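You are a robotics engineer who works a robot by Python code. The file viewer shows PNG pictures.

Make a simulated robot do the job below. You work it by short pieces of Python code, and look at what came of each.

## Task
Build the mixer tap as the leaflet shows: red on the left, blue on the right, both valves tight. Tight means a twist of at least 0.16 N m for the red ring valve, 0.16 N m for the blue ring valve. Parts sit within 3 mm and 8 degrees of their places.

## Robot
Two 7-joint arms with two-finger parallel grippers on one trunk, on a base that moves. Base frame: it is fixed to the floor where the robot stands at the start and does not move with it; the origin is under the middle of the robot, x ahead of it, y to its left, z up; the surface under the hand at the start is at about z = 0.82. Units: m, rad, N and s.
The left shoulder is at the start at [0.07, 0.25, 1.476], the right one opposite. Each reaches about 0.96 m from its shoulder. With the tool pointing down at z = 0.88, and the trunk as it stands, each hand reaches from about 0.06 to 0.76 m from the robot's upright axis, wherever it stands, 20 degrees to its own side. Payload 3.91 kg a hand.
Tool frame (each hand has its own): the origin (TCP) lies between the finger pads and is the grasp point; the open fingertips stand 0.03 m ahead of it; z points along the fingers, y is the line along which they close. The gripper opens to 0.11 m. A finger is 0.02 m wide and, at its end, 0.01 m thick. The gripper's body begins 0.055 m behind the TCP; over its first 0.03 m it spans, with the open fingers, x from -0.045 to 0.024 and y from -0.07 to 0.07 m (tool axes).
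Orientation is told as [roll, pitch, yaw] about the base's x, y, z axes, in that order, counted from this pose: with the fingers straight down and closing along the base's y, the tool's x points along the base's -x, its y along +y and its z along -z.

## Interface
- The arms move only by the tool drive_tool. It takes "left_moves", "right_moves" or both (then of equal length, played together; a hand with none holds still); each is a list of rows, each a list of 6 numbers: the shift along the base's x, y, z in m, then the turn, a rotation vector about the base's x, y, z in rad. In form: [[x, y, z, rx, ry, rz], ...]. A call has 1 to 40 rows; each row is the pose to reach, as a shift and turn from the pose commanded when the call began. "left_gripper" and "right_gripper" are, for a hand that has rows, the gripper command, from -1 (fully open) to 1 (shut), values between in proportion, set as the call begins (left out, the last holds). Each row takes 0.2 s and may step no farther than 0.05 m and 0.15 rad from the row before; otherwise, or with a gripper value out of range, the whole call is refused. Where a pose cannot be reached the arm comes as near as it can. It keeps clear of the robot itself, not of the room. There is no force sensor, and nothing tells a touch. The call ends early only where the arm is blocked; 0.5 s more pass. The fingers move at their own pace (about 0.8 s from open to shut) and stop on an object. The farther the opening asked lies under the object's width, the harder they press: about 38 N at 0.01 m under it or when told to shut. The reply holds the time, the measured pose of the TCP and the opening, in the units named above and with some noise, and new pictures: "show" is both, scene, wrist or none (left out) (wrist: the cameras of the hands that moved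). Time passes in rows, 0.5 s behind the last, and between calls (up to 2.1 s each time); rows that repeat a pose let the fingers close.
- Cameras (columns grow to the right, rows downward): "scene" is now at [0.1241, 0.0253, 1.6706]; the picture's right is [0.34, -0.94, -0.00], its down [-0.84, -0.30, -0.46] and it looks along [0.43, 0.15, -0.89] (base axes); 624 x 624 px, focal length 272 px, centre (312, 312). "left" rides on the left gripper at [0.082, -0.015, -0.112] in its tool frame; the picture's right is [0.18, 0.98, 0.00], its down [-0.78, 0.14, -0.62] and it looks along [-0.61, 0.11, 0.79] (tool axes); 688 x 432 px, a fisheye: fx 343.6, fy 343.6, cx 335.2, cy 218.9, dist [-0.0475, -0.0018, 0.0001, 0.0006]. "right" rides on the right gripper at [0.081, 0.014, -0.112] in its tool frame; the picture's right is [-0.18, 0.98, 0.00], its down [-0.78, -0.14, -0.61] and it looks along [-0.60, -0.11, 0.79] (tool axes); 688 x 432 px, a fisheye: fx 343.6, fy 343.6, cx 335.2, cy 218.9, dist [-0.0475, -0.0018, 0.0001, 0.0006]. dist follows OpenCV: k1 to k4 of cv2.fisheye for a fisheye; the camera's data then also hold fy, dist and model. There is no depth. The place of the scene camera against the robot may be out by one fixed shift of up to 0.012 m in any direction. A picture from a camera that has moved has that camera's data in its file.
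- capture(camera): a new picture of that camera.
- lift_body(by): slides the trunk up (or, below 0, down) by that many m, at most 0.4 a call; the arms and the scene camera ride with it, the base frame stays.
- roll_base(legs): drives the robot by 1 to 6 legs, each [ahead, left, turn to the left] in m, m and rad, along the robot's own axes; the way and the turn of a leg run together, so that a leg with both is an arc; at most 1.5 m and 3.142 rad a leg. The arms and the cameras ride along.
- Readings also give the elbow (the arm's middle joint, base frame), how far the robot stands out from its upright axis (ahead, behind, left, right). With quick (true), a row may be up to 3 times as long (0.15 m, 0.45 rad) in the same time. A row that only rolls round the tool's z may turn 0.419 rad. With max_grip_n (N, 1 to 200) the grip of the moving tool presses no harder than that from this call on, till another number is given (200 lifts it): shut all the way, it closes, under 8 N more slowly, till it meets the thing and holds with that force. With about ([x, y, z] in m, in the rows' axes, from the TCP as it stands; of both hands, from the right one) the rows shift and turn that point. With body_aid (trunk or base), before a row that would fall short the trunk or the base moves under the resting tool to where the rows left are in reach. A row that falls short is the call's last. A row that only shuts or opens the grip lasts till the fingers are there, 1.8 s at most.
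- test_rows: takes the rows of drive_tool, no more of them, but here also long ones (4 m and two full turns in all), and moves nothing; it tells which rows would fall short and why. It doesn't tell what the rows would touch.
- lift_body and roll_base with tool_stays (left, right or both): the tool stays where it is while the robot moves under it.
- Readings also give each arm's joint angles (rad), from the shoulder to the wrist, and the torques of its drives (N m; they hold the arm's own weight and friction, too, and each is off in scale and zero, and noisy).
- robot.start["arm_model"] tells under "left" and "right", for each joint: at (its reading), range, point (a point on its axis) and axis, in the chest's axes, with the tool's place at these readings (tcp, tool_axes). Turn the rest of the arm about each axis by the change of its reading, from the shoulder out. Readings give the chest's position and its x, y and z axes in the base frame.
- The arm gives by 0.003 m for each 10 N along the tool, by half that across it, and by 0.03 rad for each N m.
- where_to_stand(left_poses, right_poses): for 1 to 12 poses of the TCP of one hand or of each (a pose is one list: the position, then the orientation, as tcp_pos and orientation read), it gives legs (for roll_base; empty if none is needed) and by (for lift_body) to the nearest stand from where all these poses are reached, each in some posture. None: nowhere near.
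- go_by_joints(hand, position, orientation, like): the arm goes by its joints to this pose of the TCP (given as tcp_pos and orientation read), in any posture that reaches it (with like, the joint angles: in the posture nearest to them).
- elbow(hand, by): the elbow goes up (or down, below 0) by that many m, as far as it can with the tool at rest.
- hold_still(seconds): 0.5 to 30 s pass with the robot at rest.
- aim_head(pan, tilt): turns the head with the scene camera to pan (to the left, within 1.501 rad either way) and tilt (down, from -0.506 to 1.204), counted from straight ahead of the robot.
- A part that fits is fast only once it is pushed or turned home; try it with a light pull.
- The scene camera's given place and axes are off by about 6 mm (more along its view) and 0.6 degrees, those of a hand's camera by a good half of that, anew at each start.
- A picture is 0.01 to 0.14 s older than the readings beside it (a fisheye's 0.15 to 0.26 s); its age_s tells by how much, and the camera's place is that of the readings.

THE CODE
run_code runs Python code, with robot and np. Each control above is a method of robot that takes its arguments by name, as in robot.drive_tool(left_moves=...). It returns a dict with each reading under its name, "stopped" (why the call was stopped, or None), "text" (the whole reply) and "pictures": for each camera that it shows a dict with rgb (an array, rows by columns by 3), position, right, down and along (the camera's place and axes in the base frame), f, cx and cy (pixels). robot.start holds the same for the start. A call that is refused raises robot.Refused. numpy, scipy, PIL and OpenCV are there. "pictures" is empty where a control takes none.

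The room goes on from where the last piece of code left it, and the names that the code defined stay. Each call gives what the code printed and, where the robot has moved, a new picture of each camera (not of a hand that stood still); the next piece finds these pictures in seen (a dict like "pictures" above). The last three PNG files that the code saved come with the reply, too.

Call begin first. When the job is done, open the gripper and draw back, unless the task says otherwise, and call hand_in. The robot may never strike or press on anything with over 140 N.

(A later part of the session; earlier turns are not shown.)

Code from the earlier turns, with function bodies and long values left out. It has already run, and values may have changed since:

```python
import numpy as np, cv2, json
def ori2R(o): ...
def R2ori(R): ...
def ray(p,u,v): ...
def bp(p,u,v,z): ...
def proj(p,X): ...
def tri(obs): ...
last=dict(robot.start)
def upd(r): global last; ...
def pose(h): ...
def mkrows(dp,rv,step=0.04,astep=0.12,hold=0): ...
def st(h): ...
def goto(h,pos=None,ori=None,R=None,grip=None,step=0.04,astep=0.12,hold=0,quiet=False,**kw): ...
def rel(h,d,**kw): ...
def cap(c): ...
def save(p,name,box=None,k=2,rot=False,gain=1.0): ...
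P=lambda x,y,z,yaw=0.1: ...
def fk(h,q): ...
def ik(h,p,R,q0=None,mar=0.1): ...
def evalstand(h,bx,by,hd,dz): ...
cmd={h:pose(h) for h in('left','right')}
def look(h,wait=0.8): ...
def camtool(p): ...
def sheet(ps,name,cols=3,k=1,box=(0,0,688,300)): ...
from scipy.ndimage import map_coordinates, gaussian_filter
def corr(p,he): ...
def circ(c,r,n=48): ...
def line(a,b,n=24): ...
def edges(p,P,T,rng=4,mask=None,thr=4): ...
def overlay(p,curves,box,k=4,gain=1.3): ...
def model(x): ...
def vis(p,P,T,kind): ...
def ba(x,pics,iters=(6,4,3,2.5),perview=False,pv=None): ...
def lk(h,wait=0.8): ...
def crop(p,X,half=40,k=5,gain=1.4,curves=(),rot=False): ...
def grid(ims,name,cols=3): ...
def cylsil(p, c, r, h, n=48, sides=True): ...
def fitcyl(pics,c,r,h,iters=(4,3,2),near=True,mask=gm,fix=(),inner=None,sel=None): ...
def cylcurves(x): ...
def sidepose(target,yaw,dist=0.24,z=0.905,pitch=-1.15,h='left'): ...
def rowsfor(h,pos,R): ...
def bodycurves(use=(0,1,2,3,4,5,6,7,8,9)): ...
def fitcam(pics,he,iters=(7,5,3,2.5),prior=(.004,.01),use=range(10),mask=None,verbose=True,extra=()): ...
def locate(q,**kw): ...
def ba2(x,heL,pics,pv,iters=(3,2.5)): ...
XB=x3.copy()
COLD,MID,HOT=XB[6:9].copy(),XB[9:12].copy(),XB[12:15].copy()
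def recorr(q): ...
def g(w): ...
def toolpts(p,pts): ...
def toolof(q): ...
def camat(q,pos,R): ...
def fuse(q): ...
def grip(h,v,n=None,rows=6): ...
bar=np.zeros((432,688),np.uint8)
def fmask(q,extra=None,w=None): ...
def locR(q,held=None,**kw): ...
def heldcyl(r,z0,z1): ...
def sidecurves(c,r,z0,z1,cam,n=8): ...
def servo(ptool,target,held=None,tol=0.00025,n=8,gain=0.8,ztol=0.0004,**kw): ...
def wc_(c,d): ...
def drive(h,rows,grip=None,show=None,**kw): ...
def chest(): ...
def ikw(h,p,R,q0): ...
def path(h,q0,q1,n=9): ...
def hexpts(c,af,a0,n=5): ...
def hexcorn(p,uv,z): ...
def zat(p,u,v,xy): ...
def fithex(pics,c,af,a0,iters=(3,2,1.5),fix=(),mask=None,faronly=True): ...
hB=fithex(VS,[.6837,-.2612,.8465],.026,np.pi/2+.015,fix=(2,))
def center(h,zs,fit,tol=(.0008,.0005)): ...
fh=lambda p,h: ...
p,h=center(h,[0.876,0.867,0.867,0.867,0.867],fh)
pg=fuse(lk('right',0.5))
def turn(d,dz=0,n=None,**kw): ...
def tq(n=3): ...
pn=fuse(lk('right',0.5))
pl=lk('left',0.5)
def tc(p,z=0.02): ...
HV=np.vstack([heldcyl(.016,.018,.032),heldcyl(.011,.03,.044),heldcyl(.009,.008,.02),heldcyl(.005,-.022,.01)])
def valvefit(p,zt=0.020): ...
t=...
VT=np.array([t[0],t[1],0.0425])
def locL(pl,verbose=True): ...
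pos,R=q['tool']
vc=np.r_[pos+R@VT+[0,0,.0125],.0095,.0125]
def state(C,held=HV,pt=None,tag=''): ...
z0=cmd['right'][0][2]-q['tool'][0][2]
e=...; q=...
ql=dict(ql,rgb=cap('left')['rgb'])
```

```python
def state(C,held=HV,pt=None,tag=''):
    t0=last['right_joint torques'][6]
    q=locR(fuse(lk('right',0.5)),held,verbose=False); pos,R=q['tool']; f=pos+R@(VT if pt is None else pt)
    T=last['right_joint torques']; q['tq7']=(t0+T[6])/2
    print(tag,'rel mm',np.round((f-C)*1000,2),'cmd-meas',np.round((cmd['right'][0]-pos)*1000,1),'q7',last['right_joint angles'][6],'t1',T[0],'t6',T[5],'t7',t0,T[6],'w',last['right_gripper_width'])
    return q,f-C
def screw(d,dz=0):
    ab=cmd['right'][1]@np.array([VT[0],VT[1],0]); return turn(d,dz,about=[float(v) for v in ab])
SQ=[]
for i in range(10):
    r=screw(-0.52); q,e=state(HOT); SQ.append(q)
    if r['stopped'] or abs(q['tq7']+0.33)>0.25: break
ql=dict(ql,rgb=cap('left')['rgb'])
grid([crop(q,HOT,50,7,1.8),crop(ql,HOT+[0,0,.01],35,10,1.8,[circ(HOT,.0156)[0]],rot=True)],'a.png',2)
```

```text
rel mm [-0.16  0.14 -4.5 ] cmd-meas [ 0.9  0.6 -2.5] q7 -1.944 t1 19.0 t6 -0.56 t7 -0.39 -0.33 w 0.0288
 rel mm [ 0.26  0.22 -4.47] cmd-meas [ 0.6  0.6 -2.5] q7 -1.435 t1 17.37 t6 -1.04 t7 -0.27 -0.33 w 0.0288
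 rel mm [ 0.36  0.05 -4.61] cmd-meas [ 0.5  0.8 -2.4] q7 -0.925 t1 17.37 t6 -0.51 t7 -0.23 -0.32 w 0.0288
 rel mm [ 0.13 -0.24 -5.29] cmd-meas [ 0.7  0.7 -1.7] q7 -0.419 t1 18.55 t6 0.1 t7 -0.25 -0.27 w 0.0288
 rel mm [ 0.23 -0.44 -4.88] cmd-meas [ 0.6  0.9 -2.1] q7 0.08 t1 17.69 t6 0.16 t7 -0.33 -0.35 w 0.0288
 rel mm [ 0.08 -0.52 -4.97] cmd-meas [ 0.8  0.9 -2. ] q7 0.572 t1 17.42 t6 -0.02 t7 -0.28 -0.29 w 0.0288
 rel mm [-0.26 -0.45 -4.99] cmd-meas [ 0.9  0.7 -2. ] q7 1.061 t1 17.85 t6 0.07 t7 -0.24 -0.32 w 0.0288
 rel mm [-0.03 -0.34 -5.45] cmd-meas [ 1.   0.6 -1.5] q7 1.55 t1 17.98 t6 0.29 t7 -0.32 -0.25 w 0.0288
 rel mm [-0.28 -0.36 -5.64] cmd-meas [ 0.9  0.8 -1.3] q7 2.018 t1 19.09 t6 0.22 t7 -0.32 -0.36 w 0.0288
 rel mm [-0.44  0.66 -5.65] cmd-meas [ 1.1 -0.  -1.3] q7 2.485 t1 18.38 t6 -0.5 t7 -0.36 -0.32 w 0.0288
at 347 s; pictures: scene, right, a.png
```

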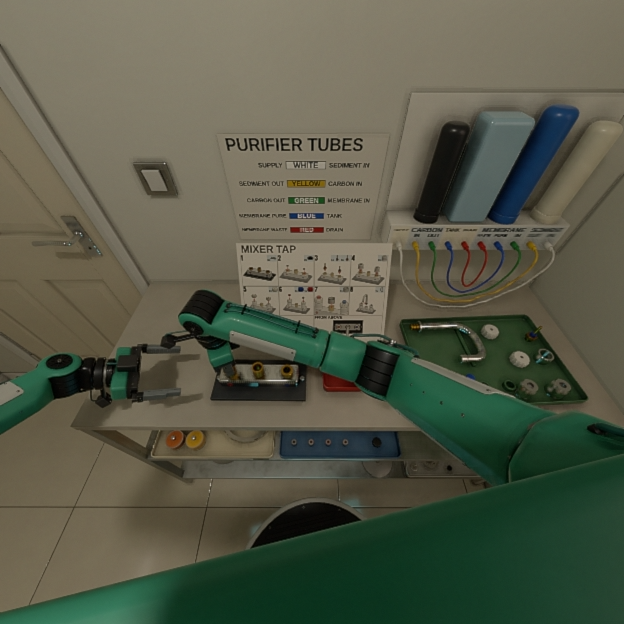

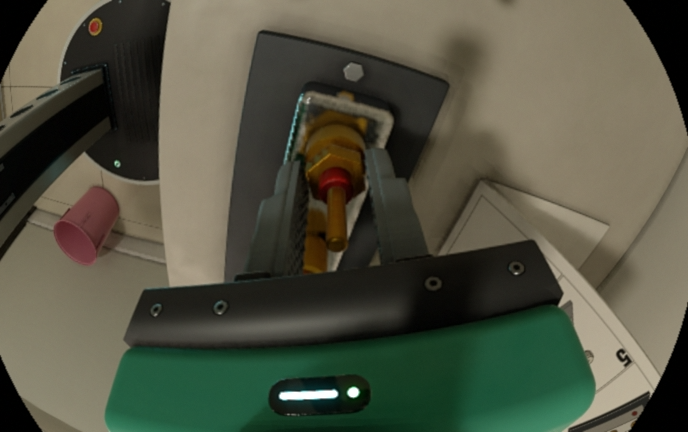

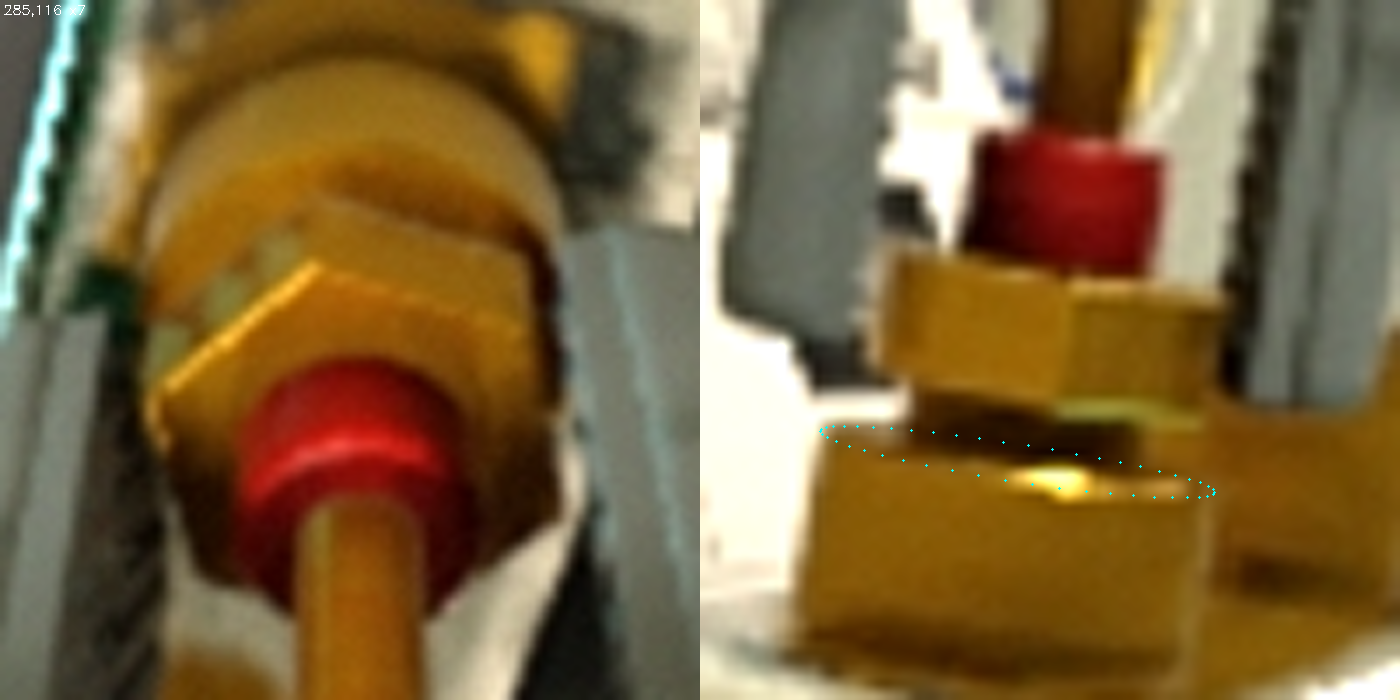

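```python
print(last['right_elbow'],last['right_joint angles'])
def vmeas(q,C,zh):
    import io,contextlib
    pos,R=q['tool']; a0=np.arctan2(R[1,1],R[0,1])
    with contextlib.redirect_stdout(io.StringIO()) as f:
        best=None
        for da in np.arange(-3,3)*np.pi/18:
            P,T=hexpts([C[0],C[1],zh],.026,a0+da); e,nn,ok=edges(q,P,T,2,bar); u=proj(q,P)
            sc_=np.sum(ok*np.exp(-np.sum((e-u)**2,1)/1.5))
            if best is None or sc_>best[0]: best=(sc_,da)
        h=fithex([q],[C[0],C[1],zh],.026,a0+best[1],fix=(0,1,3),mask=bar)
    return h[2],(h[4]-a0+np.pi/6)%(np.pi/3)-np.pi/6
for q_ in SQ[::3]: z_,a_=vmeas(q_,HOT,q_['tool'][0][2]-.020); print(round((z_-HOT[2])*1000,2),round(a_,3))
BIAS=np.array([.0007,.0005,-.0006])
def restroke(C,zh,q7=-2.5,n=15):
    grip('right',g(0.042),rows=3)
    d=last['right_joint angles'][6]-q7
    r=turn(d,n=int(np.ceil(abs(d)/0.3)))
    if r['stopped']: return r
    goto('right',np.r_[C[:2]+BIAS[:2]-(cmd['right'][1]@[0,-.0004,0])[:2],zh+0.020+BIAS[2]],step=0.003,quiet=True)
    return grip('right',1,n,6)
zh=SQ[-1]['tool'][0][2]-.020
VT=np.array([0,-.0004,0.0418])
def stroke(C,zh,steps=10,d=-0.52,pitch=.0017,lim=0.2):
    q,e=state(C,tag='start'); z_,a0=vmeas(q,C,zh); print('   hex top',round((z_-C[2])*1000,2),'ang',round(a0,3))
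    for i in range(steps):
        r=screw(d,pitch*d/2/np.pi); q,e=state(C); z_,a=vmeas(q,C,q['tool'][0][2]-.020); print('   hex top',round((z_-C[2])*1000,2),'ang',round(a,3),'elbow z',last['right_elbow'][2]); SQ.append(q)
        if r['stopped'] or abs(q['tq7']+0.32)>lim or last['right_joint angles'][6]>2.6: break
    return q
restroke(HOT,zh); print(last['right_elbow'])
q=stroke(HOT,zh,5,-1.0); zh=q['tool'][0][2]-.020
```

```text
[0.3985, 0.2385, 1.0492] [0.831, -0.087, -1.127, 1.34, 0.717, -1.775, 2.485]
17.26 0.072
16.06 -0.028
17.76 0.008
16.2 -0.138
width 0.0427
width 0.0273
[0.488, 0.2425, 1.1899]
start rel mm [-0.67 -0.84 -5.72] cmd-meas [ 1.1  1.2 -0.5] q7 -2.251 t1 21.17 t6 -0.38 t7 -0.4 -0.34 w 0.0273
   hex top 15.7 ang 0.299
 rel mm [-0.51  0.16 -5.42] cmd-meas [ 0.9  0.4 -1.1] q7 -1.269 t1 20.71 t6 -0.44 t7 -0.28 -0.3 w 0.0248
   hex top 14.94 ang 0.511 elbow z 1.1717
 rel mm [-0.22  0.39 -5.85] cmd-meas [ 0.8  0.3 -0.9] q7 -0.29 t1 18.42 t6 -0.51 t7 -0.29 -0.28 w 0.0248
   hex top 14.08 ang -0.2 elbow z 1.1441
 rel mm [ 0.28  0.27 -5.57] cmd-meas [ 0.6  0.3 -1.5] q7 0.672 t1 18.31 t6 -0.72 t7 -0.42 -0.27 w 0.0248
   hex top 16.27 ang 0.036 elbow z 1.1173
 rel mm [ 0.59 -0.13 -6.12] cmd-meas [ 0.2  0.4 -1.2] q7 1.604 t1 18.38 t6 0.09 t7 -0.33 -0.28 w 0.0248
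   hex top 16.23 ang -0.383 elbow z 1.0852
 rel mm [ 0.02  0.27 -6.15] cmd-meas [ 0.6  0.  -1.5] q7 2.503 t1 16.32 t6 0.04 t7 -0.33 -0.44 w 0.0248
   hex top 14.93 ang -0.077 elbow z 1.0525
at 367 s; pictures: scene, right
```

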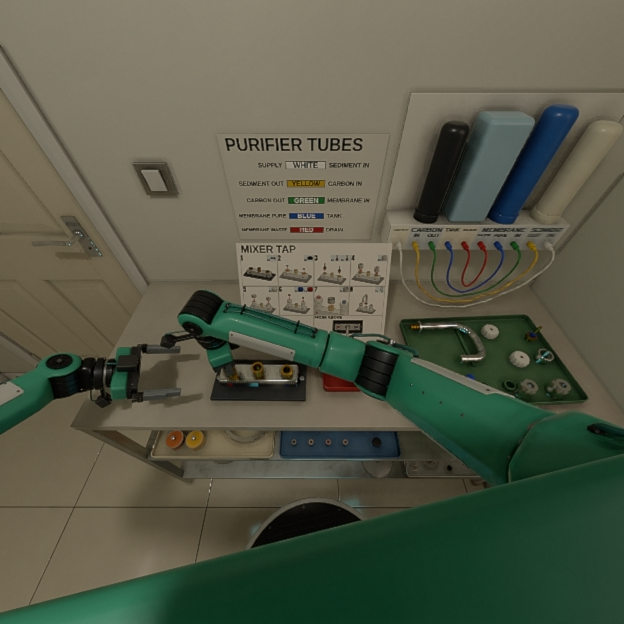

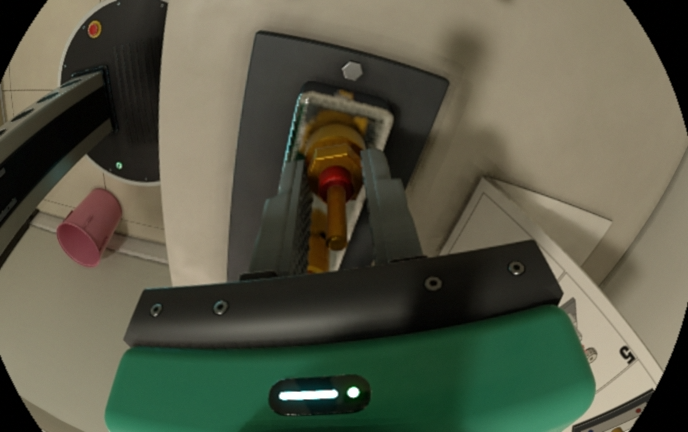

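```python
def ringz(pl,C,col='r'):
    zs=np.arange(0.012,0.04,0.0001); d=C[:2]-pl['position'][:2]; d/=np.linalg.norm(d); nrm=np.array([-d[1],d[0]])
    im=pl['rgb'].astype(float); ch=(im[...,0]-1.9*im[...,1]+0.3*im[...,2]) if col=='r' else im[...,2]-im[...,0]; prof=0
    for s_ in(-.003,-.0015,0,.0015,.003):
        u=proj(pl,np.c_[np.tile(C[:2]+nrm*s_-d*.006,(len(zs),1)),C[2]+zs]); prof=prof+map_coordinates(ch,[u[:,1],u[:,0]],order=1)
    k=np.where(prof>0.5*prof.max())[0]; return round(zs[k[0]]*1000,2),round(zs[k[-1]]*1000,2)
print('before',ringz(ql,HOT))
ql=dict(ql,rgb=cap('left')['rgb']); print('now',ringz(ql,HOT))
grid([crop(q,HOT,50,7,1.8),crop(ql,HOT+[0,0,.01],35,10,1.8,[circ(HOT,.0156)[0]],rot=True)],'a.png',2)
```

```text
before (np.float64(16.9), np.float64(25.8))
now (np.float64(16.2), np.float64(24.9))
at 367 s; pictures: a.png
```

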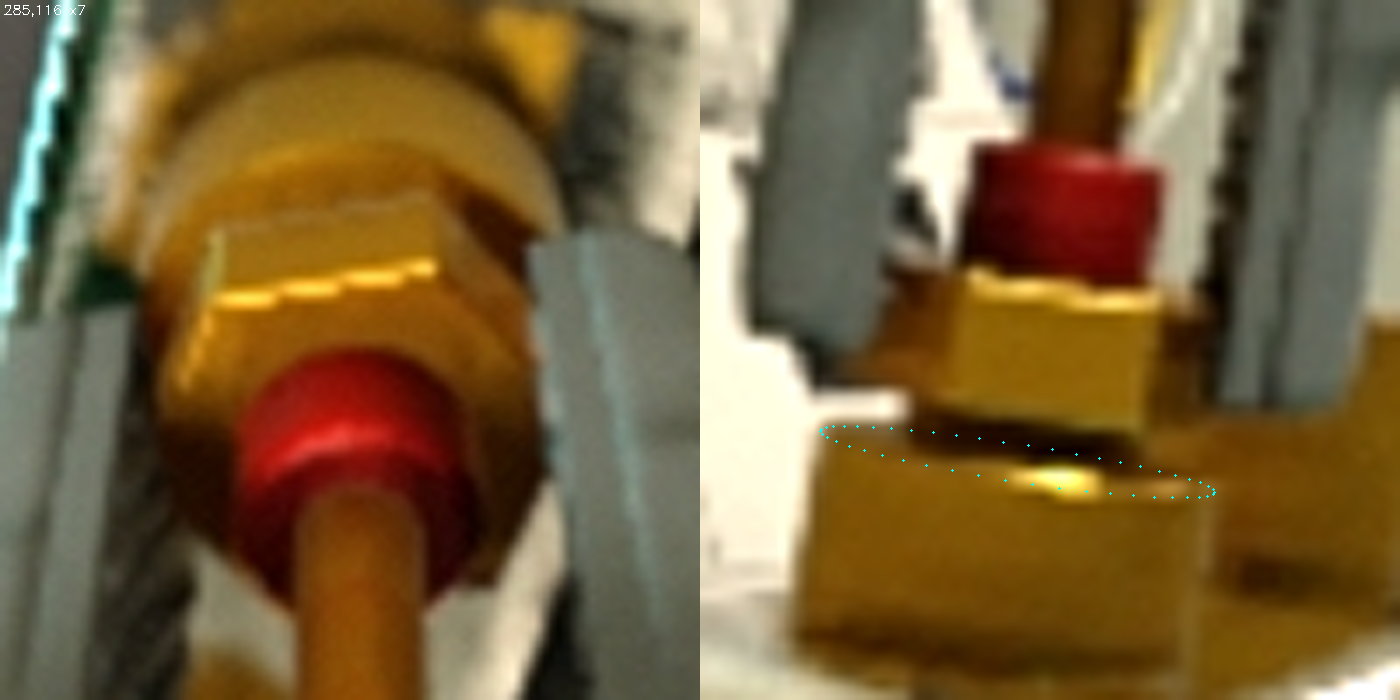

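```python
def t7(): return last['right_joint torques'][6]
def restroke(C,zh,back=5.236,n=9):
    grip('right',g(0.042),rows=3)
    r=turn(back,n=int(np.ceil(abs(back)/0.3)))
    if r['stopped']: return r
    goto('right',np.r_[C[:2]+BIAS[:2]-(cmd['right'][1]@[0,-.0004,0])[:2],zh+0.020+BIAS[2]],step=0.003,quiet=True)
    return grip('right',1,n,7)
def stroke(total=5.236,d=0.2618,pitch=.0013,base=-0.32,lim=0.13):
    done=0; log=[]
    while done<total-1e-3:
        r=screw(-d,-pitch*d/2/np.pi); done+=d; a=t7(); w=last['right_gripper_width']
        if abs(a-base)>lim:
            a=np.mean([upd(robot.hold_still(seconds=0.5))['right_joint torques'][6] for _ in range(3)])
        log.append((round(float(a),2),round(w*1000,1)))
        if r['stopped'] or abs(a-base)>lim or (len(log)>3 and w*1000>log[2][1]+0.6): print(log); return done,True
    print(log); return done,False
def sidelook(C,col):
    global ql
    ql=dict(ql,rgb=cap('left')['rgb']); z=ringz(ql,C,col); print('ring',z,'q7',last['right_joint angles'][6],'elbow',last['right_elbow']); return z
zh=HOT[2]+0.0150; back=5.236
for k in range(2):
    restroke(HOT,zh,back); done,stop=stroke(); z=sidelook(HOT,'r'); zh=HOT[2]+z[1]/1000-0.0095
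    if stop: break
grid([crop(ql,HOT+[0,0,.01],35,10,1.8,[circ(HOT,.0156)[0]],rot=True)],'a.png',1)
```

```text
width 0.042
width 0.0252
[(-0.27, 25.2), (-0.24, 25.2), (-0.24, 25.2), (-0.3, 25.2), (-0.34, 25.2), (-0.34, 25.2), (-0.33, 25.2), (-0.34, 25.2), (-0.33, 25.2), (-0.41, 25.2), (-0.22, 25.2), (-0.27, 25.2), (-0.31, 25.2), (-0.33, 25.2), (-0.22, 25.2), (-0.19, 25.2), (-0.3, 25.2), (-0.28, 25.2), (-0.3, 25.2), (-0.43, 25.3)]
ring (np.float64(15.0), np.float64(23.9)) q7 2.51 elbow [0.4028, 0.2379, 1.053]
width 0.0421
width 0.0249
[(-0.3, 24.9), (-0.33, 24.9), (-0.33, 24.9), (-0.33, 24.9), (-0.27, 24.9), (-0.3, 24.9), (-0.28, 24.9), (-0.32, 24.9), (-0.27, 24.9), (-0.33, 24.9), (-0.22, 24.9), (-0.24, 24.9), (-0.28, 24.9), (-0.34, 24.9), (-0.28, 24.9), (-0.36, 24.9), (-0.24, 24.9), (-0.28, 25.0), (-0.23, 24.9), (-0.34, 25.0)]
ring (np.float64(13.8), np.float64(22.6)) q7 2.517 elbow [0.4055, 0.2413, 1.0502]
at 415 s; pictures: scene, right, a.png
```

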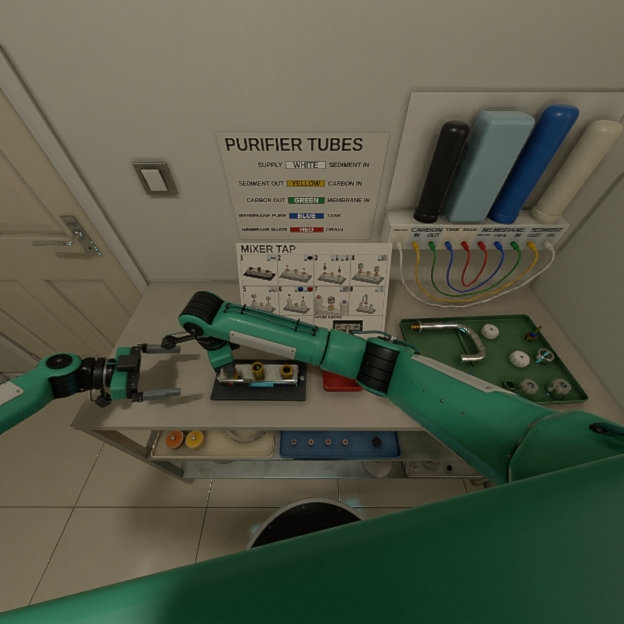

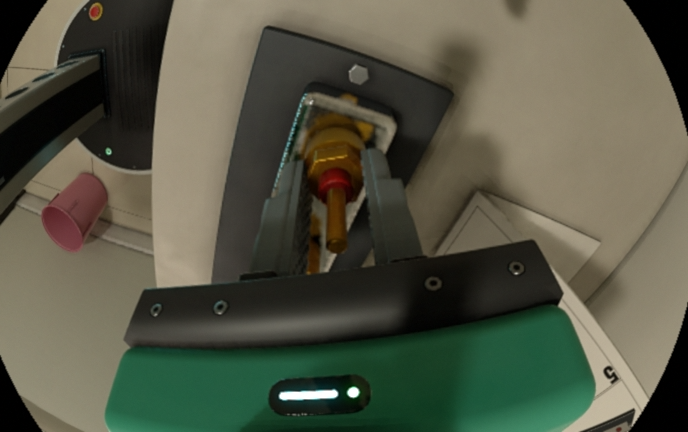

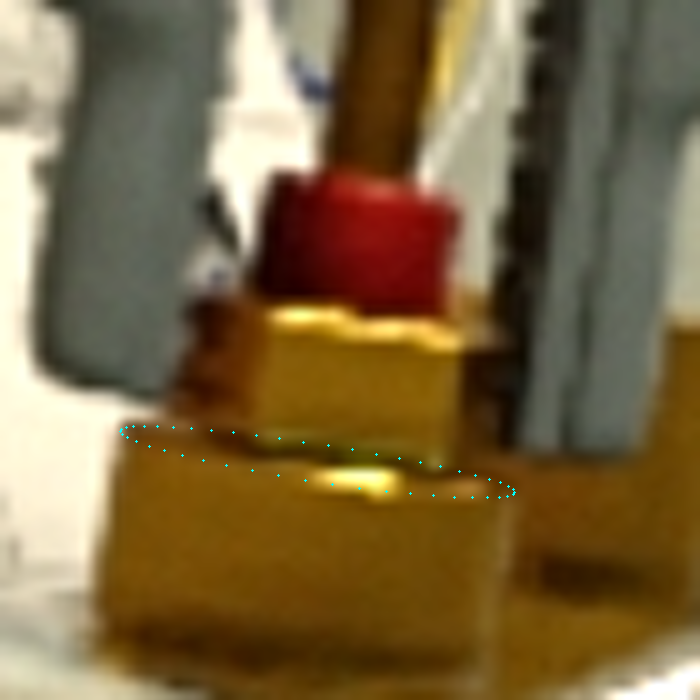

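```python
for k in range(2):
    zh=max(zh,HOT[2]+0.0125)
    restroke(HOT,zh,back); done,stop=stroke(); z=sidelook(HOT,'r'); zh=HOT[2]+z[1]/1000-0.0095
    if stop: break
print(done,stop)
grid([crop(ql,HOT+[0,0,.01],35,10,1.8,[circ(HOT,.0156)[0]],rot=True)],'a.png',1)
```

```text
width 0.0421
width 0.0252
[(-0.45, 25.2), (-0.27, 25.2), (-0.23, 25.2), (-0.3, 25.2), (-0.32, 25.2), (-0.33, 25.2), (-0.3, 25.3), (-0.27, 25.2), (-0.27, 25.2), (-0.19, 25.2), (-0.35, 25.2), (-0.25, 25.2), (-0.32, 25.2), (-0.25, 25.2), (-0.3, 25.2), (-0.34, 25.2), (-0.13, 25.2)]
ring (np.float64(13.2), np.float64(20.4)) q7 1.81 elbow [0.4336, 0.2341, 1.0828]
4.4506 True
at 439 s; pictures: scene, right, a.png
```

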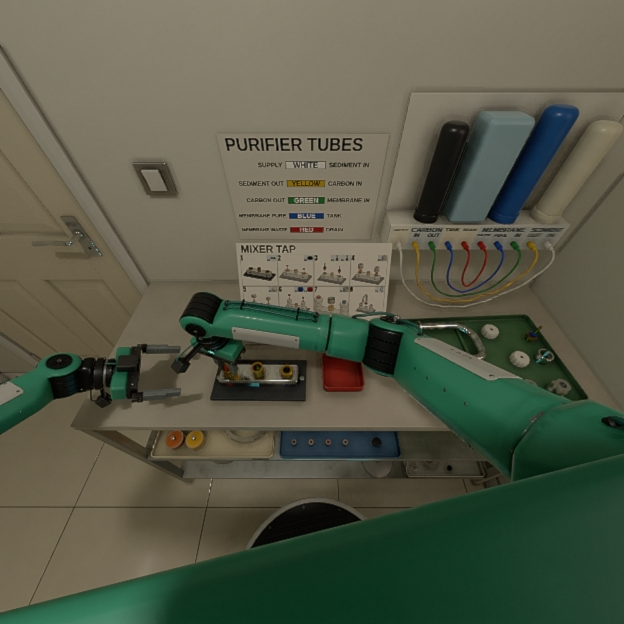

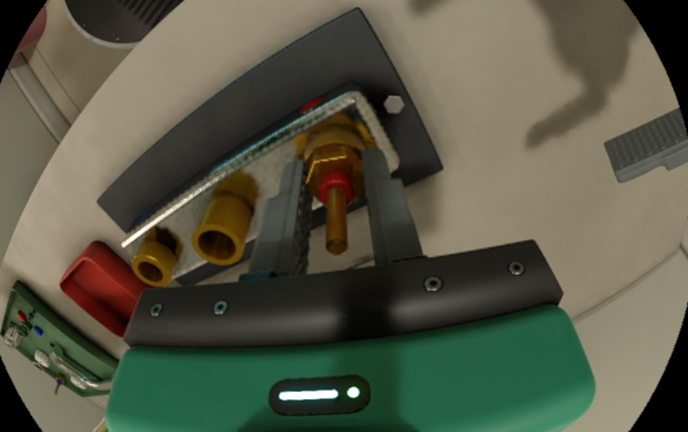

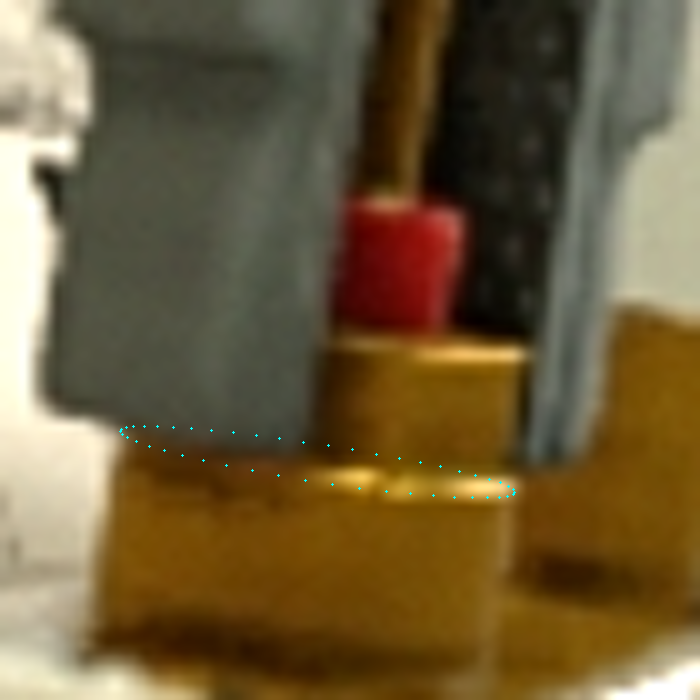

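```python
def tavg(n=5): 
    v=[upd(robot.hold_still(seconds=0.5))['right_joint torques'][6] for _ in range(n)]; return np.round(v,2),float(np.mean(v))
print(tavg(),last['right_joint angles'][6])
for i in range(6):
    screw(-0.04); a=t7(); v,m=tavg(4); print(i,a,v,round(m+0.31,3),'q7',last['right_joint angles'][6],'w',last['right_gripper_width'],'yaw',last['right_orientation'][2],round(R2ori(cmd['right'][1])[2],3))
    if m+0.31>0.29: break
```

```text
(array([-0.17, -0.33, -0.19, -0.23, -0.13]), -0.20999999999999996) 1.81
0 -0.04 [-0.17 -0.11 -0.15 -0.16] 0.162 q7 1.847 w 0.0252 yaw -0.298 -0.3
1 -0.13 [-0.16 -0.18 -0.19 -0.11] 0.15 q7 1.881 w 0.0253 yaw -0.336 -0.34
2 -0.08 [-0.15 -0.02 -0.11 -0.11] 0.213 q7 1.915 w 0.0253 yaw -0.374 -0.38
3 -0.04 [-0.12 -0.18 -0.11 -0.14] 0.172 q7 1.95 w 0.025 yaw -0.413 -0.42
4 -0.04 [-0.01 -0.04  0.   -0.08] 0.277 q7 1.984 w 0.0253 yaw -0.453 -0.46
5 -0.06 [-0.02 -0.02 -0.04 -0.1 ] 0.265 q7 2.018 w 0.0257 yaw -0.488 -0.5
at 457 s; pictures: scene, right
```

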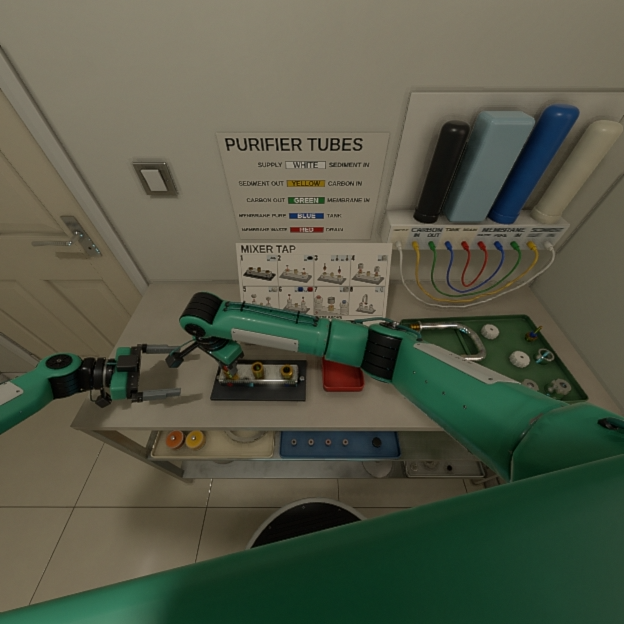

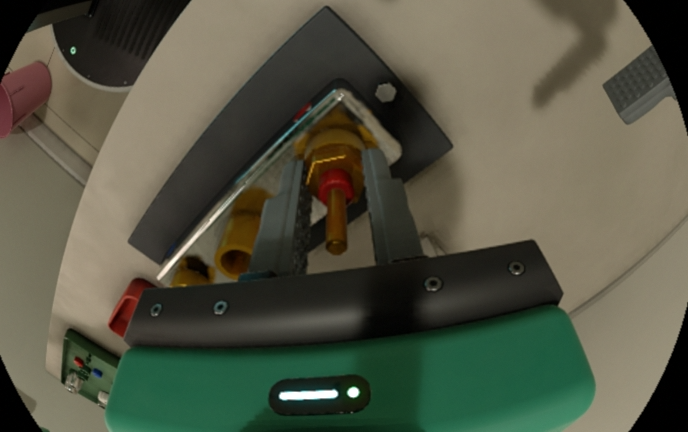

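```python
grip('right',g(0.04),rows=3); rel('right',[0,0,0.001],quiet=True); turn(0.12); turn(-0.06)
v,base=tavg(8); print('zero',v,base)
grip('right',1,16,7); print(tavg(4))
for i in range(8):
    screw(-0.03); a=t7(); v,m=tavg(4); print(i,a,v,round(m-base,3),'q7',last['right_joint angles'][6],'w',last['right_gripper_width'],'yaw',last['right_orientation'][2],round(R2ori(cmd['right'][1])[2],3))
    if m-base>0.32: break
sidelook(HOT,'r')
grid([crop(ql,HOT+[0,0,.01],35,10,1.8,[circ(HOT,.0156)[0]],rot=True)],'a.png',1)
```

```text
width 0.0405
zero [-0.38 -0.29 -0.33 -0.26 -0.32 -0.3  -0.38 -0.27] -0.31625000000000003
width 0.0251
(array([-0.31, -0.35, -0.34, -0.3 ]), -0.325)
0 0.02 [ 0.02 -0.1  -0.09 -0.12] 0.244 q7 1.995 w 0.0251 yaw -0.462 -0.47
1 0.02 [ 0.01  0.03 -0.08 -0.21] 0.254 q7 2.021 w 0.0251 yaw -0.491 -0.5
2 0.02 [ 0.01 -0.07 -0.06 -0.03] 0.279 q7 2.047 w 0.0251 yaw -0.52 -0.53
3 0.01 [-0.03  0.    0.01 -0.07] 0.294 q7 2.072 w 0.0251 yaw -0.547 -0.56
4 -0.01 [ 0.06 -0.1   0.11  0.01] 0.336 q7 2.096 w 0.0252 yaw -0.58 -0.59
ring (np.float64(12.3), np.float64(21.2)) q7 2.096 elbow [0.4219, 0.2318, 1.0679]
at 480 s; pictures: scene, right, a.png
```

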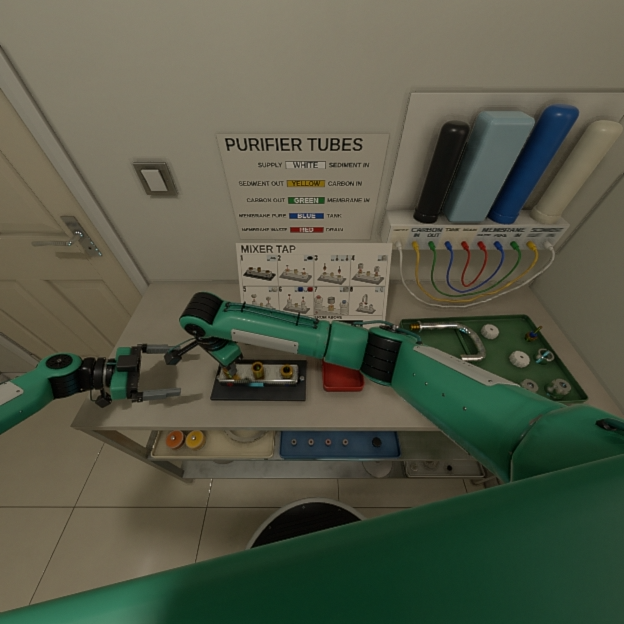

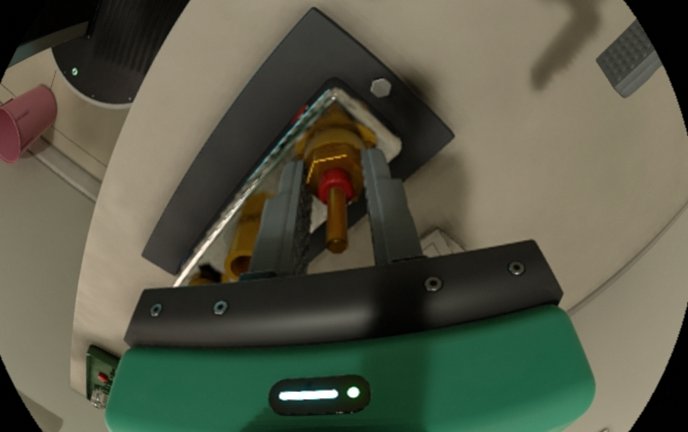

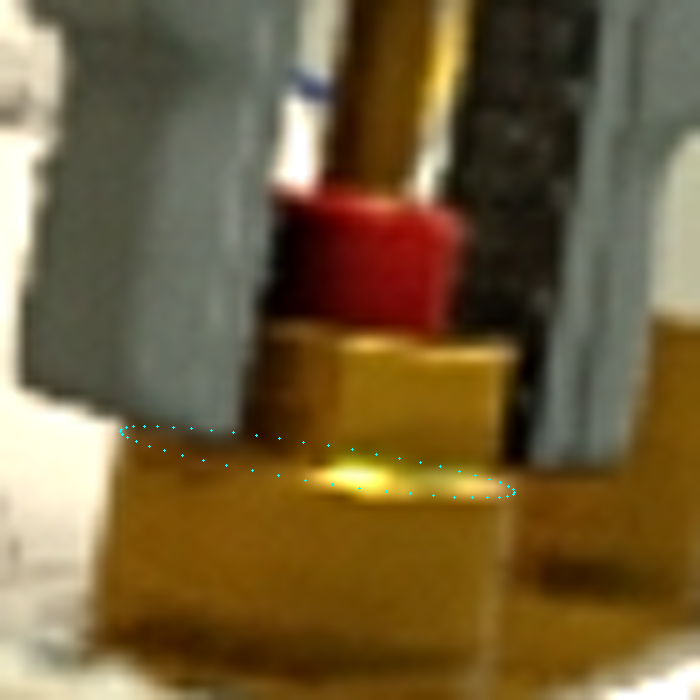

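```python
grip('right',g(0.042),rows=3)
rel('right',[0,0,0.085],step=0.02,quiet=True)
goto('right',[0.47,0.40,1.0],[0,0,0.3],quiet=True); print(last['right_elbow'])
goto('right',[0.52,0.05,1.0],quiet=True,grip=g(0.038)); print(last['right_elbow'])
yB=0.518
goto('right',[hB[0]-.03,hB[1]+.02,0.97],[0,0,yB],quiet=True)
goto('right',[hB[0],hB[1],0.95],quiet=True); print(last['right_joint angles'],last['right_elbow'])
goto('right',[hB[0],hB[1],0.89],step=0.015)
p,h=center(hB.copy(),[0.876,0.867,0.867,0.867,0.867],fh)
grid([crop(p,h[:3],70,5,2.0,[hexpts(h[:3],h[3],h[4])[0]])],'a.png',1)
```

```text
width 0.042
[0.4836, 0.0295, 1.139]
[0.311, -0.2516, 1.2614]
[0.841, 1.339, -1.107, 1.073, 1.553, -1.278, -0.518] [0.3283, -0.2407, 1.2477]
right pos [0.6837, -0.2595, 0.8877] ori [0.002, 0.004, 0.516] w 0.0383 cmd [ 0.6827 -0.2605  0.89  ] [0.    0.    0.518] t 493.4
hex [ 681.99 -260.62  846.5    26.  ] 1.553 [(24, 0.24)]
offset tool [0.95 0.71] z 0.8886 ori [0.001 0.003 0.516]
hex [ 682.23 -260.66  846.5    26.  ] 1.546 [(21, 0.21)]
offset tool [-0.46  0.59] z 0.8746 ori [0.002 0.004 0.516]
hex [ 682.27 -260.22  846.5    26.  ] 1.55 [(19, 0.18)]
offset tool [ 0.43 -0.36] z 0.8651 ori [0.001 0.002 0.515]
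at 497 s; pictures: scene, right, a.png
```

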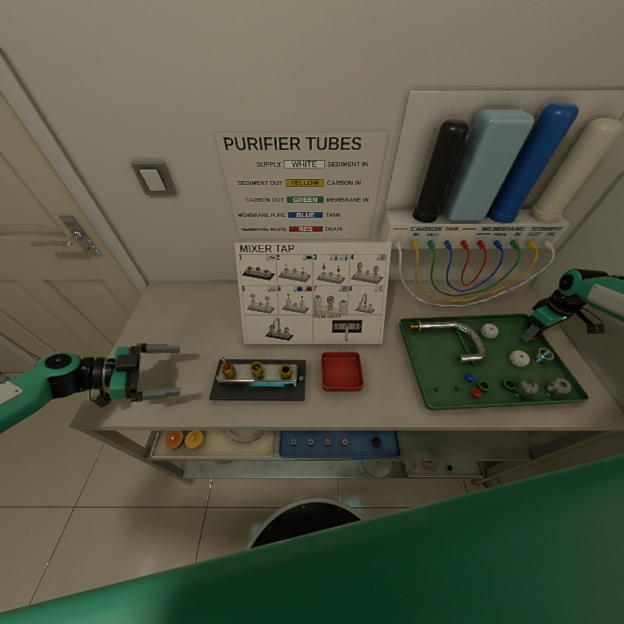

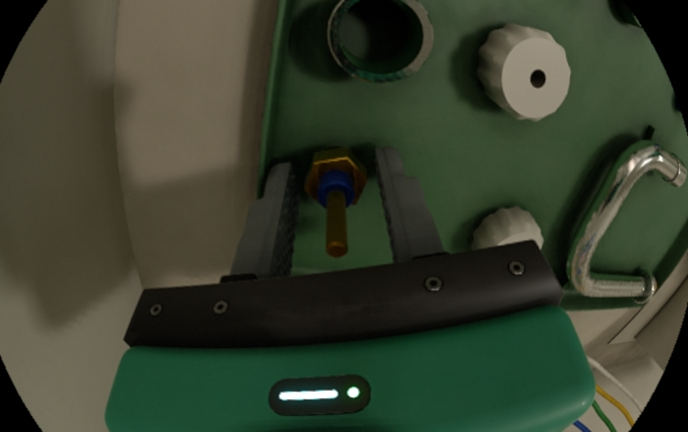

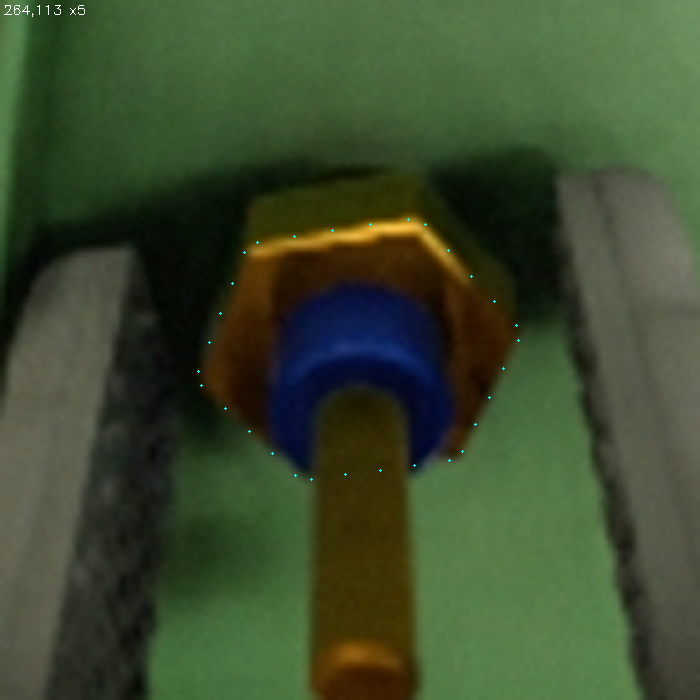

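```python
rel('right',[0,0,0.0012],quiet=True)
p=fuse(lk('right',0.5)); zg=p['tool'][0][2]-0.8468; print('hex top below tcp',zg)
grip('right',1,15,7)
rel('right',[0,0,0.02],step=0.005,quiet=True)
rel('right',[-0.01,0.005,0.09],step=0.03,quiet=True)
goto('right',[0.50,0.10,0.99],[0,0,0.5],quiet=True)
pC,RC=sidepose(COLD,-0.5,0.27); print(pC)
goto('left',[0.33,0.70,0.96],quiet=True)
print(robot.test_rows(left_moves=rowsfor('left',pC,RC))['text'])
r=goto('left',pC+[-0.02,0.01,0.02],R=RC); print(last['left_joint angles'],last['left_elbow'])
```

```text
hex top below tcp 0.019373930344209533
width 0.0247
[0.3604 0.5332 0.9341]
every row is in reach
left pos [0.3388, 0.5444, 0.9544] ori [-0.002, -1.153, -0.499] w 0.1102 cmd [0.3404 0.5432 0.9541] [ 0.   -1.15 -0.5 ] t 508.7
[0.857, 1.026, -1.819, 2.314, 2.525, 0.651, -1.597] [0.0419, 0.9474, 1.1622]
at 509 s; pictures: scene, right, left
```

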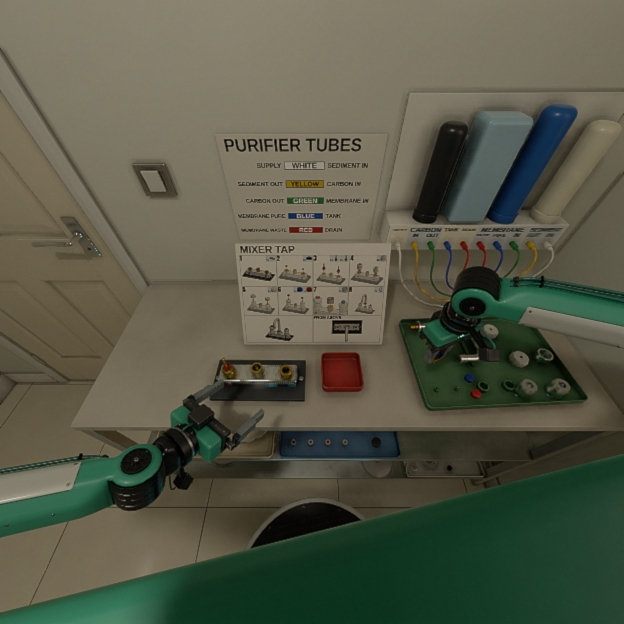

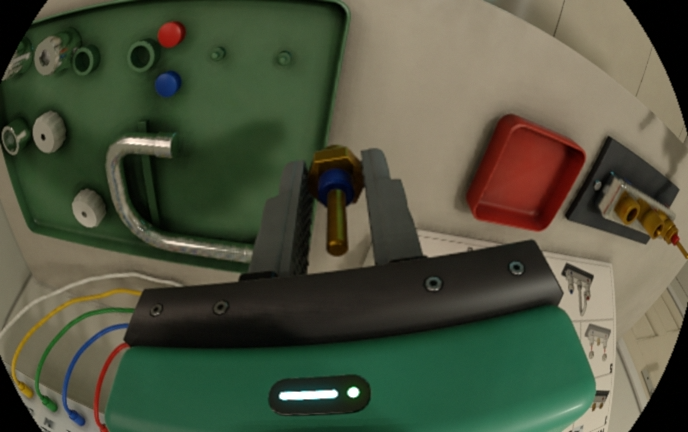

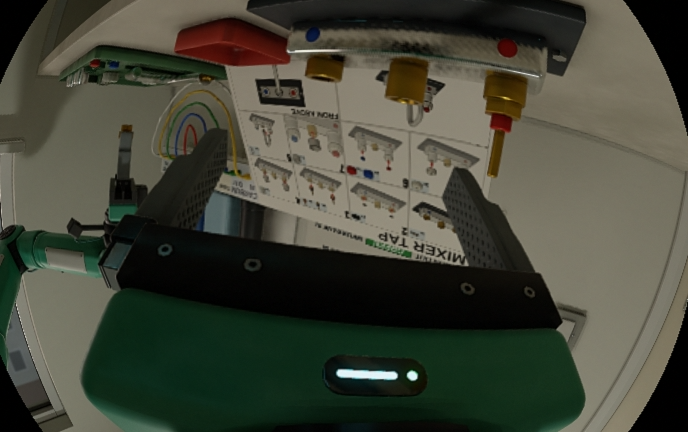

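```python
goto('left',pC+[-0.01,0.005,0],R=RC,quiet=True)
goto('right',[0.475,0.40,0.99],quiet=True)
goto('right',COLD+[0,0,0.09],quiet=True)
def valvefit(p,zt=0.020,da=np.pi/6):
    pos,R=toolof(p); c=pos+R@[0,-.0004,zt]; a0=np.arctan2(R[1,1],R[0,1])+da
    h=fithex([p],c,.026,a0,fix=(2,3),mask=bar); t=R.T@(h[:3]-pos)
    tip=fitcyl([p],pos+R@[t[0]-.001,t[1],zt-.0405],.0036,.001,fix=(2,4),mask=bar,near=False,iters=(3,2)); tt=R.T@(tip[:3]-pos)
    print('hex in tool',t*1000,'tip in tool',tt*1000); return t,tt,h
t,tt,h=valvefit(fuse(lk('right')),zg)
d=last['right_joint angles'][6]+2.4; turn(d,n=int(d/0.3)+1); print(last['right_joint angles'],last['right_orientation'],last['right_elbow'])
t2,tt2,h=valvefit(fuse(lk('right')),zg)
VT=np.array([(t[0]+t2[0])/2,(t[1]+t2[1])/2,zg+0.0218])
goto('right',COLD+[0,0,0.050],step=0.015,quiet=True)
q=servo(VT,COLD+[0,0,.003],HV,tol=.0004,ztol=.001,n=5)
ql=locL(fuse(lk('left',0.5)))
pos,R=q['tool']; vc=np.r_[pos+R@VT+[0,0,.012],.0093,.012]
grid([crop(q,COLD,50,7,1.8,cylcurves(vc)+[circ(COLD,.01)[0],circ(COLD,.0156)[0]]),crop(ql,COLD+[0,0,.01],35,10,1.8,cylcurves(vc)+[circ(COLD,.01)[0],circ(COLD,.0156)[0]],rot=True)],'a.png',2)
```

```text
hex [472.52 455.65 952.07  26.  ] 2.582 [(15, 0.29)]
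fit mm [473.3  456.51 992.57   3.93   1.     0.  ] res [(16, 0.09)]
hex in tool [-0.7783 -1.3025 19.3751] tip in tool [ -1.9636  -0.8868 -21.1253]
[1.353, 0.363, -1.71, 1.796, 1.321, -1.41, -2.292] [0.0, -0.006, -2.225] [0.5187, 0.0937, 1.227]
hex [471.07 454.76 951.81  26.  ] -0.154 [(18, 0.44)]
fit mm [470.15 453.58 992.31   4.01   1.     0.  ] res [(17, 0.26)]
hex in tool [ 0.0114 -0.7494 19.3743] tip in tool [ -1.7222  -0.8108 -21.1217]
0 err mm [ 1.29  0.14 -2.84] ori [-0.005 -0.003 -2.218]
1 err mm [ 0.52  0.06 -0.9 ] ori [-0.005 -0.004 -2.219]
2 err mm [-0.4  -0.   -1.03] ori [-0.006 -0.003 -2.219]
3 err mm [-0.29  0.1   0.36] ori [-0.006 -0.002 -2.219]
cam [ 0.24  0.04  1.47 -0.17  0.49  7.24] [(103, 0.24)]
at 523 s; pictures: scene, right, left, a.png
```

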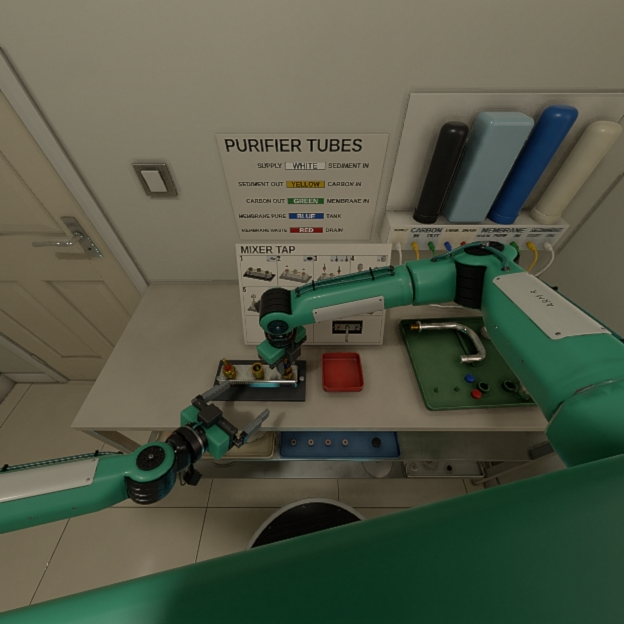

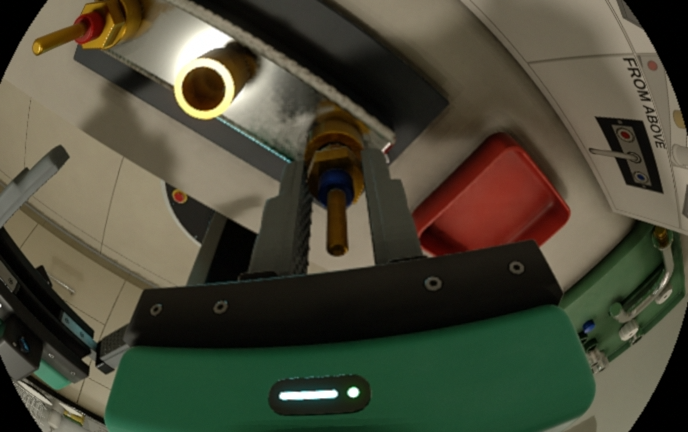

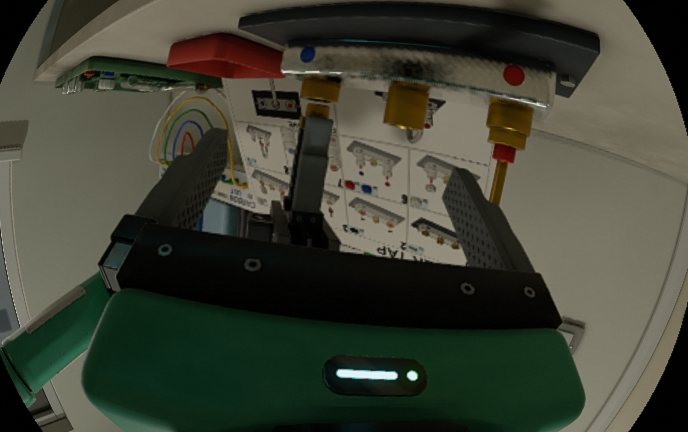

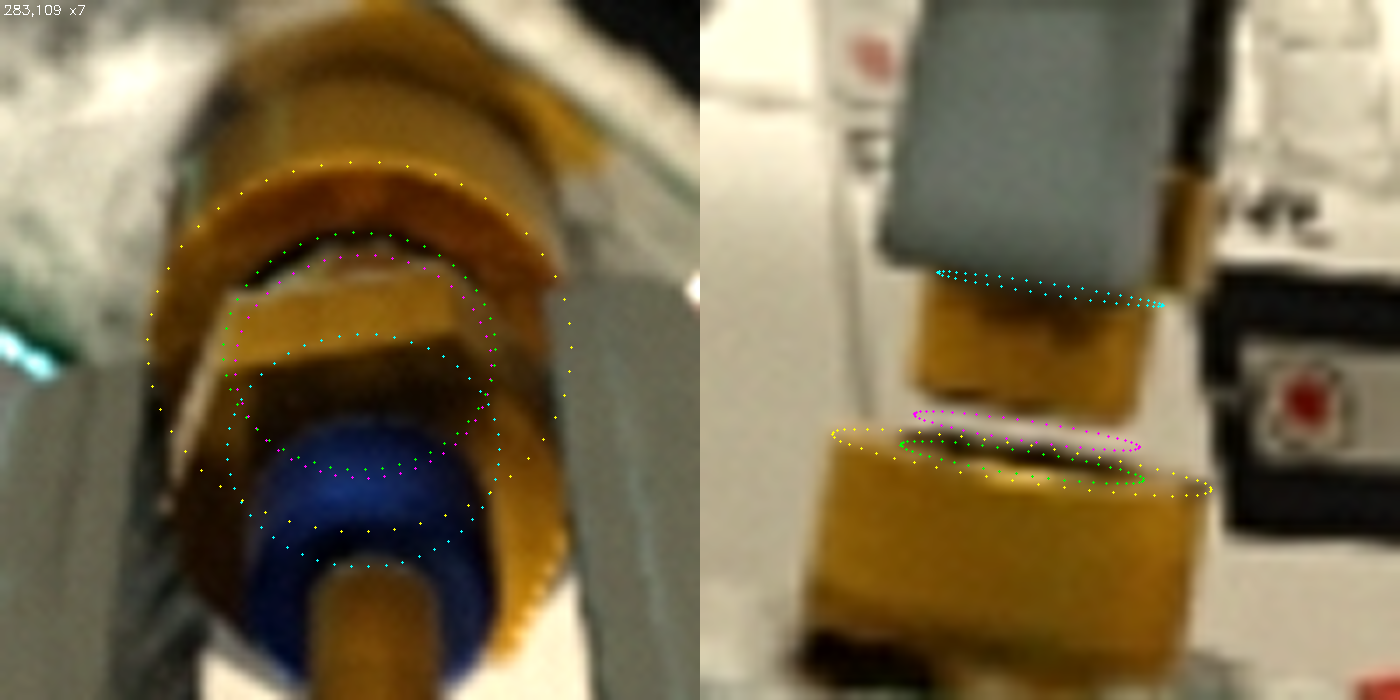

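```python
VT=VT+[0.0008,0,-0.002]
q=servo(VT,COLD+[0,0,.002],HV,tol=.0003,ztol=.001,n=5)
ql=dict(ql,rgb=cap('left')['rgb']); pos,R=q['tool']; vc=np.r_[pos+R@VT+[0,0,.012],.0093,.012]
im0=crop(ql,COLD+[0,0,.01],35,7,1.8,cylcurves(vc)+[circ(COLD,.01)[0],circ(COLD,.0156)[0]],rot=True)
q,e=state(COLD); z0=cmd['right'][0][2]-q['tool'][0][2]
for i in range(8):
    rel('right',[-e[0]*.4,-e[1]*.4,-0.0015],step=0.001,quiet=True); q,e=state(COLD)
    if cmd['right'][0][2]-q['tool'][0][2]-z0<-0.0016: break
ql=dict(ql,rgb=cap('left')['rgb'])
grid([im0,crop(q,COLD,35,7,1.8),crop(ql,COLD+[0,0,.01],35,7,1.8,[circ(COLD,.0156)[0]],rot=True)],'a.png',3)
```

```text
0 err mm [-0.87 -0.52 -2.76] ori [-0.007 -0.001 -2.219]
1 err mm [ 0.56 -0.4  -0.29] ori [-0.006 -0.003 -2.219]
2 err mm [ 0.56 -0.41 -0.35] ori [-0.005 -0.004 -2.219]
3 err mm [-0.18  0.52  0.82] ori [-0.006 -0.004 -2.22 ]
4 err mm [-0.32  0.62 -0.44] ori [-0.006 -0.003 -2.219]
 rel mm [0.13 0.32 2.56] cmd-meas [0.2 0.2 2.4] q7 -2.313 t1 19.72 t6 0.16 t7 -0.32 -0.3 w 0.0247
 rel mm [-0.18  0.26  1.42] cmd-meas [0.5 0.2 2. ] q7 -2.313 t1 20.82 t6 0.11 t7 -0.26 -0.38 w 0.0247
 rel mm [ 0.05 -0.13  0.05] cmd-meas [0.3 0.5 1.9] q7 -2.314 t1 20.2 t6 0.05 t7 -0.32 -0.36 w 0.0247
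 rel mm [ 0.02  0.09 -1.97] cmd-meas [0.3 0.2 2.4] q7 -2.318 t1 19.96 t6 -0.01 t7 -0.28 -0.32 w 0.0247
 rel mm [-0.46  0.25 -3.08] cmd-meas [ 0.7 -0.   2. ] q7 -2.318 t1 20.93 t6 -0.14 t7 -0.28 -0.22 w 0.0247
 rel mm [-0.84  0.3  -4.34] cmd-meas [ 1.3 -0.2  1.8] q7 -2.318 t1 21.28 t6 -0.14 t7 -0.38 -0.41 w 0.0247
 rel mm [-0.97  0.3  -4.42] cmd-meas [ 1.7 -0.3  0.4] q7 -2.32 t1 20.63 t6 -0.45 t7 -0.31 -0.33 w 0.0247
at 535 s; pictures: scene, right, a.png
```

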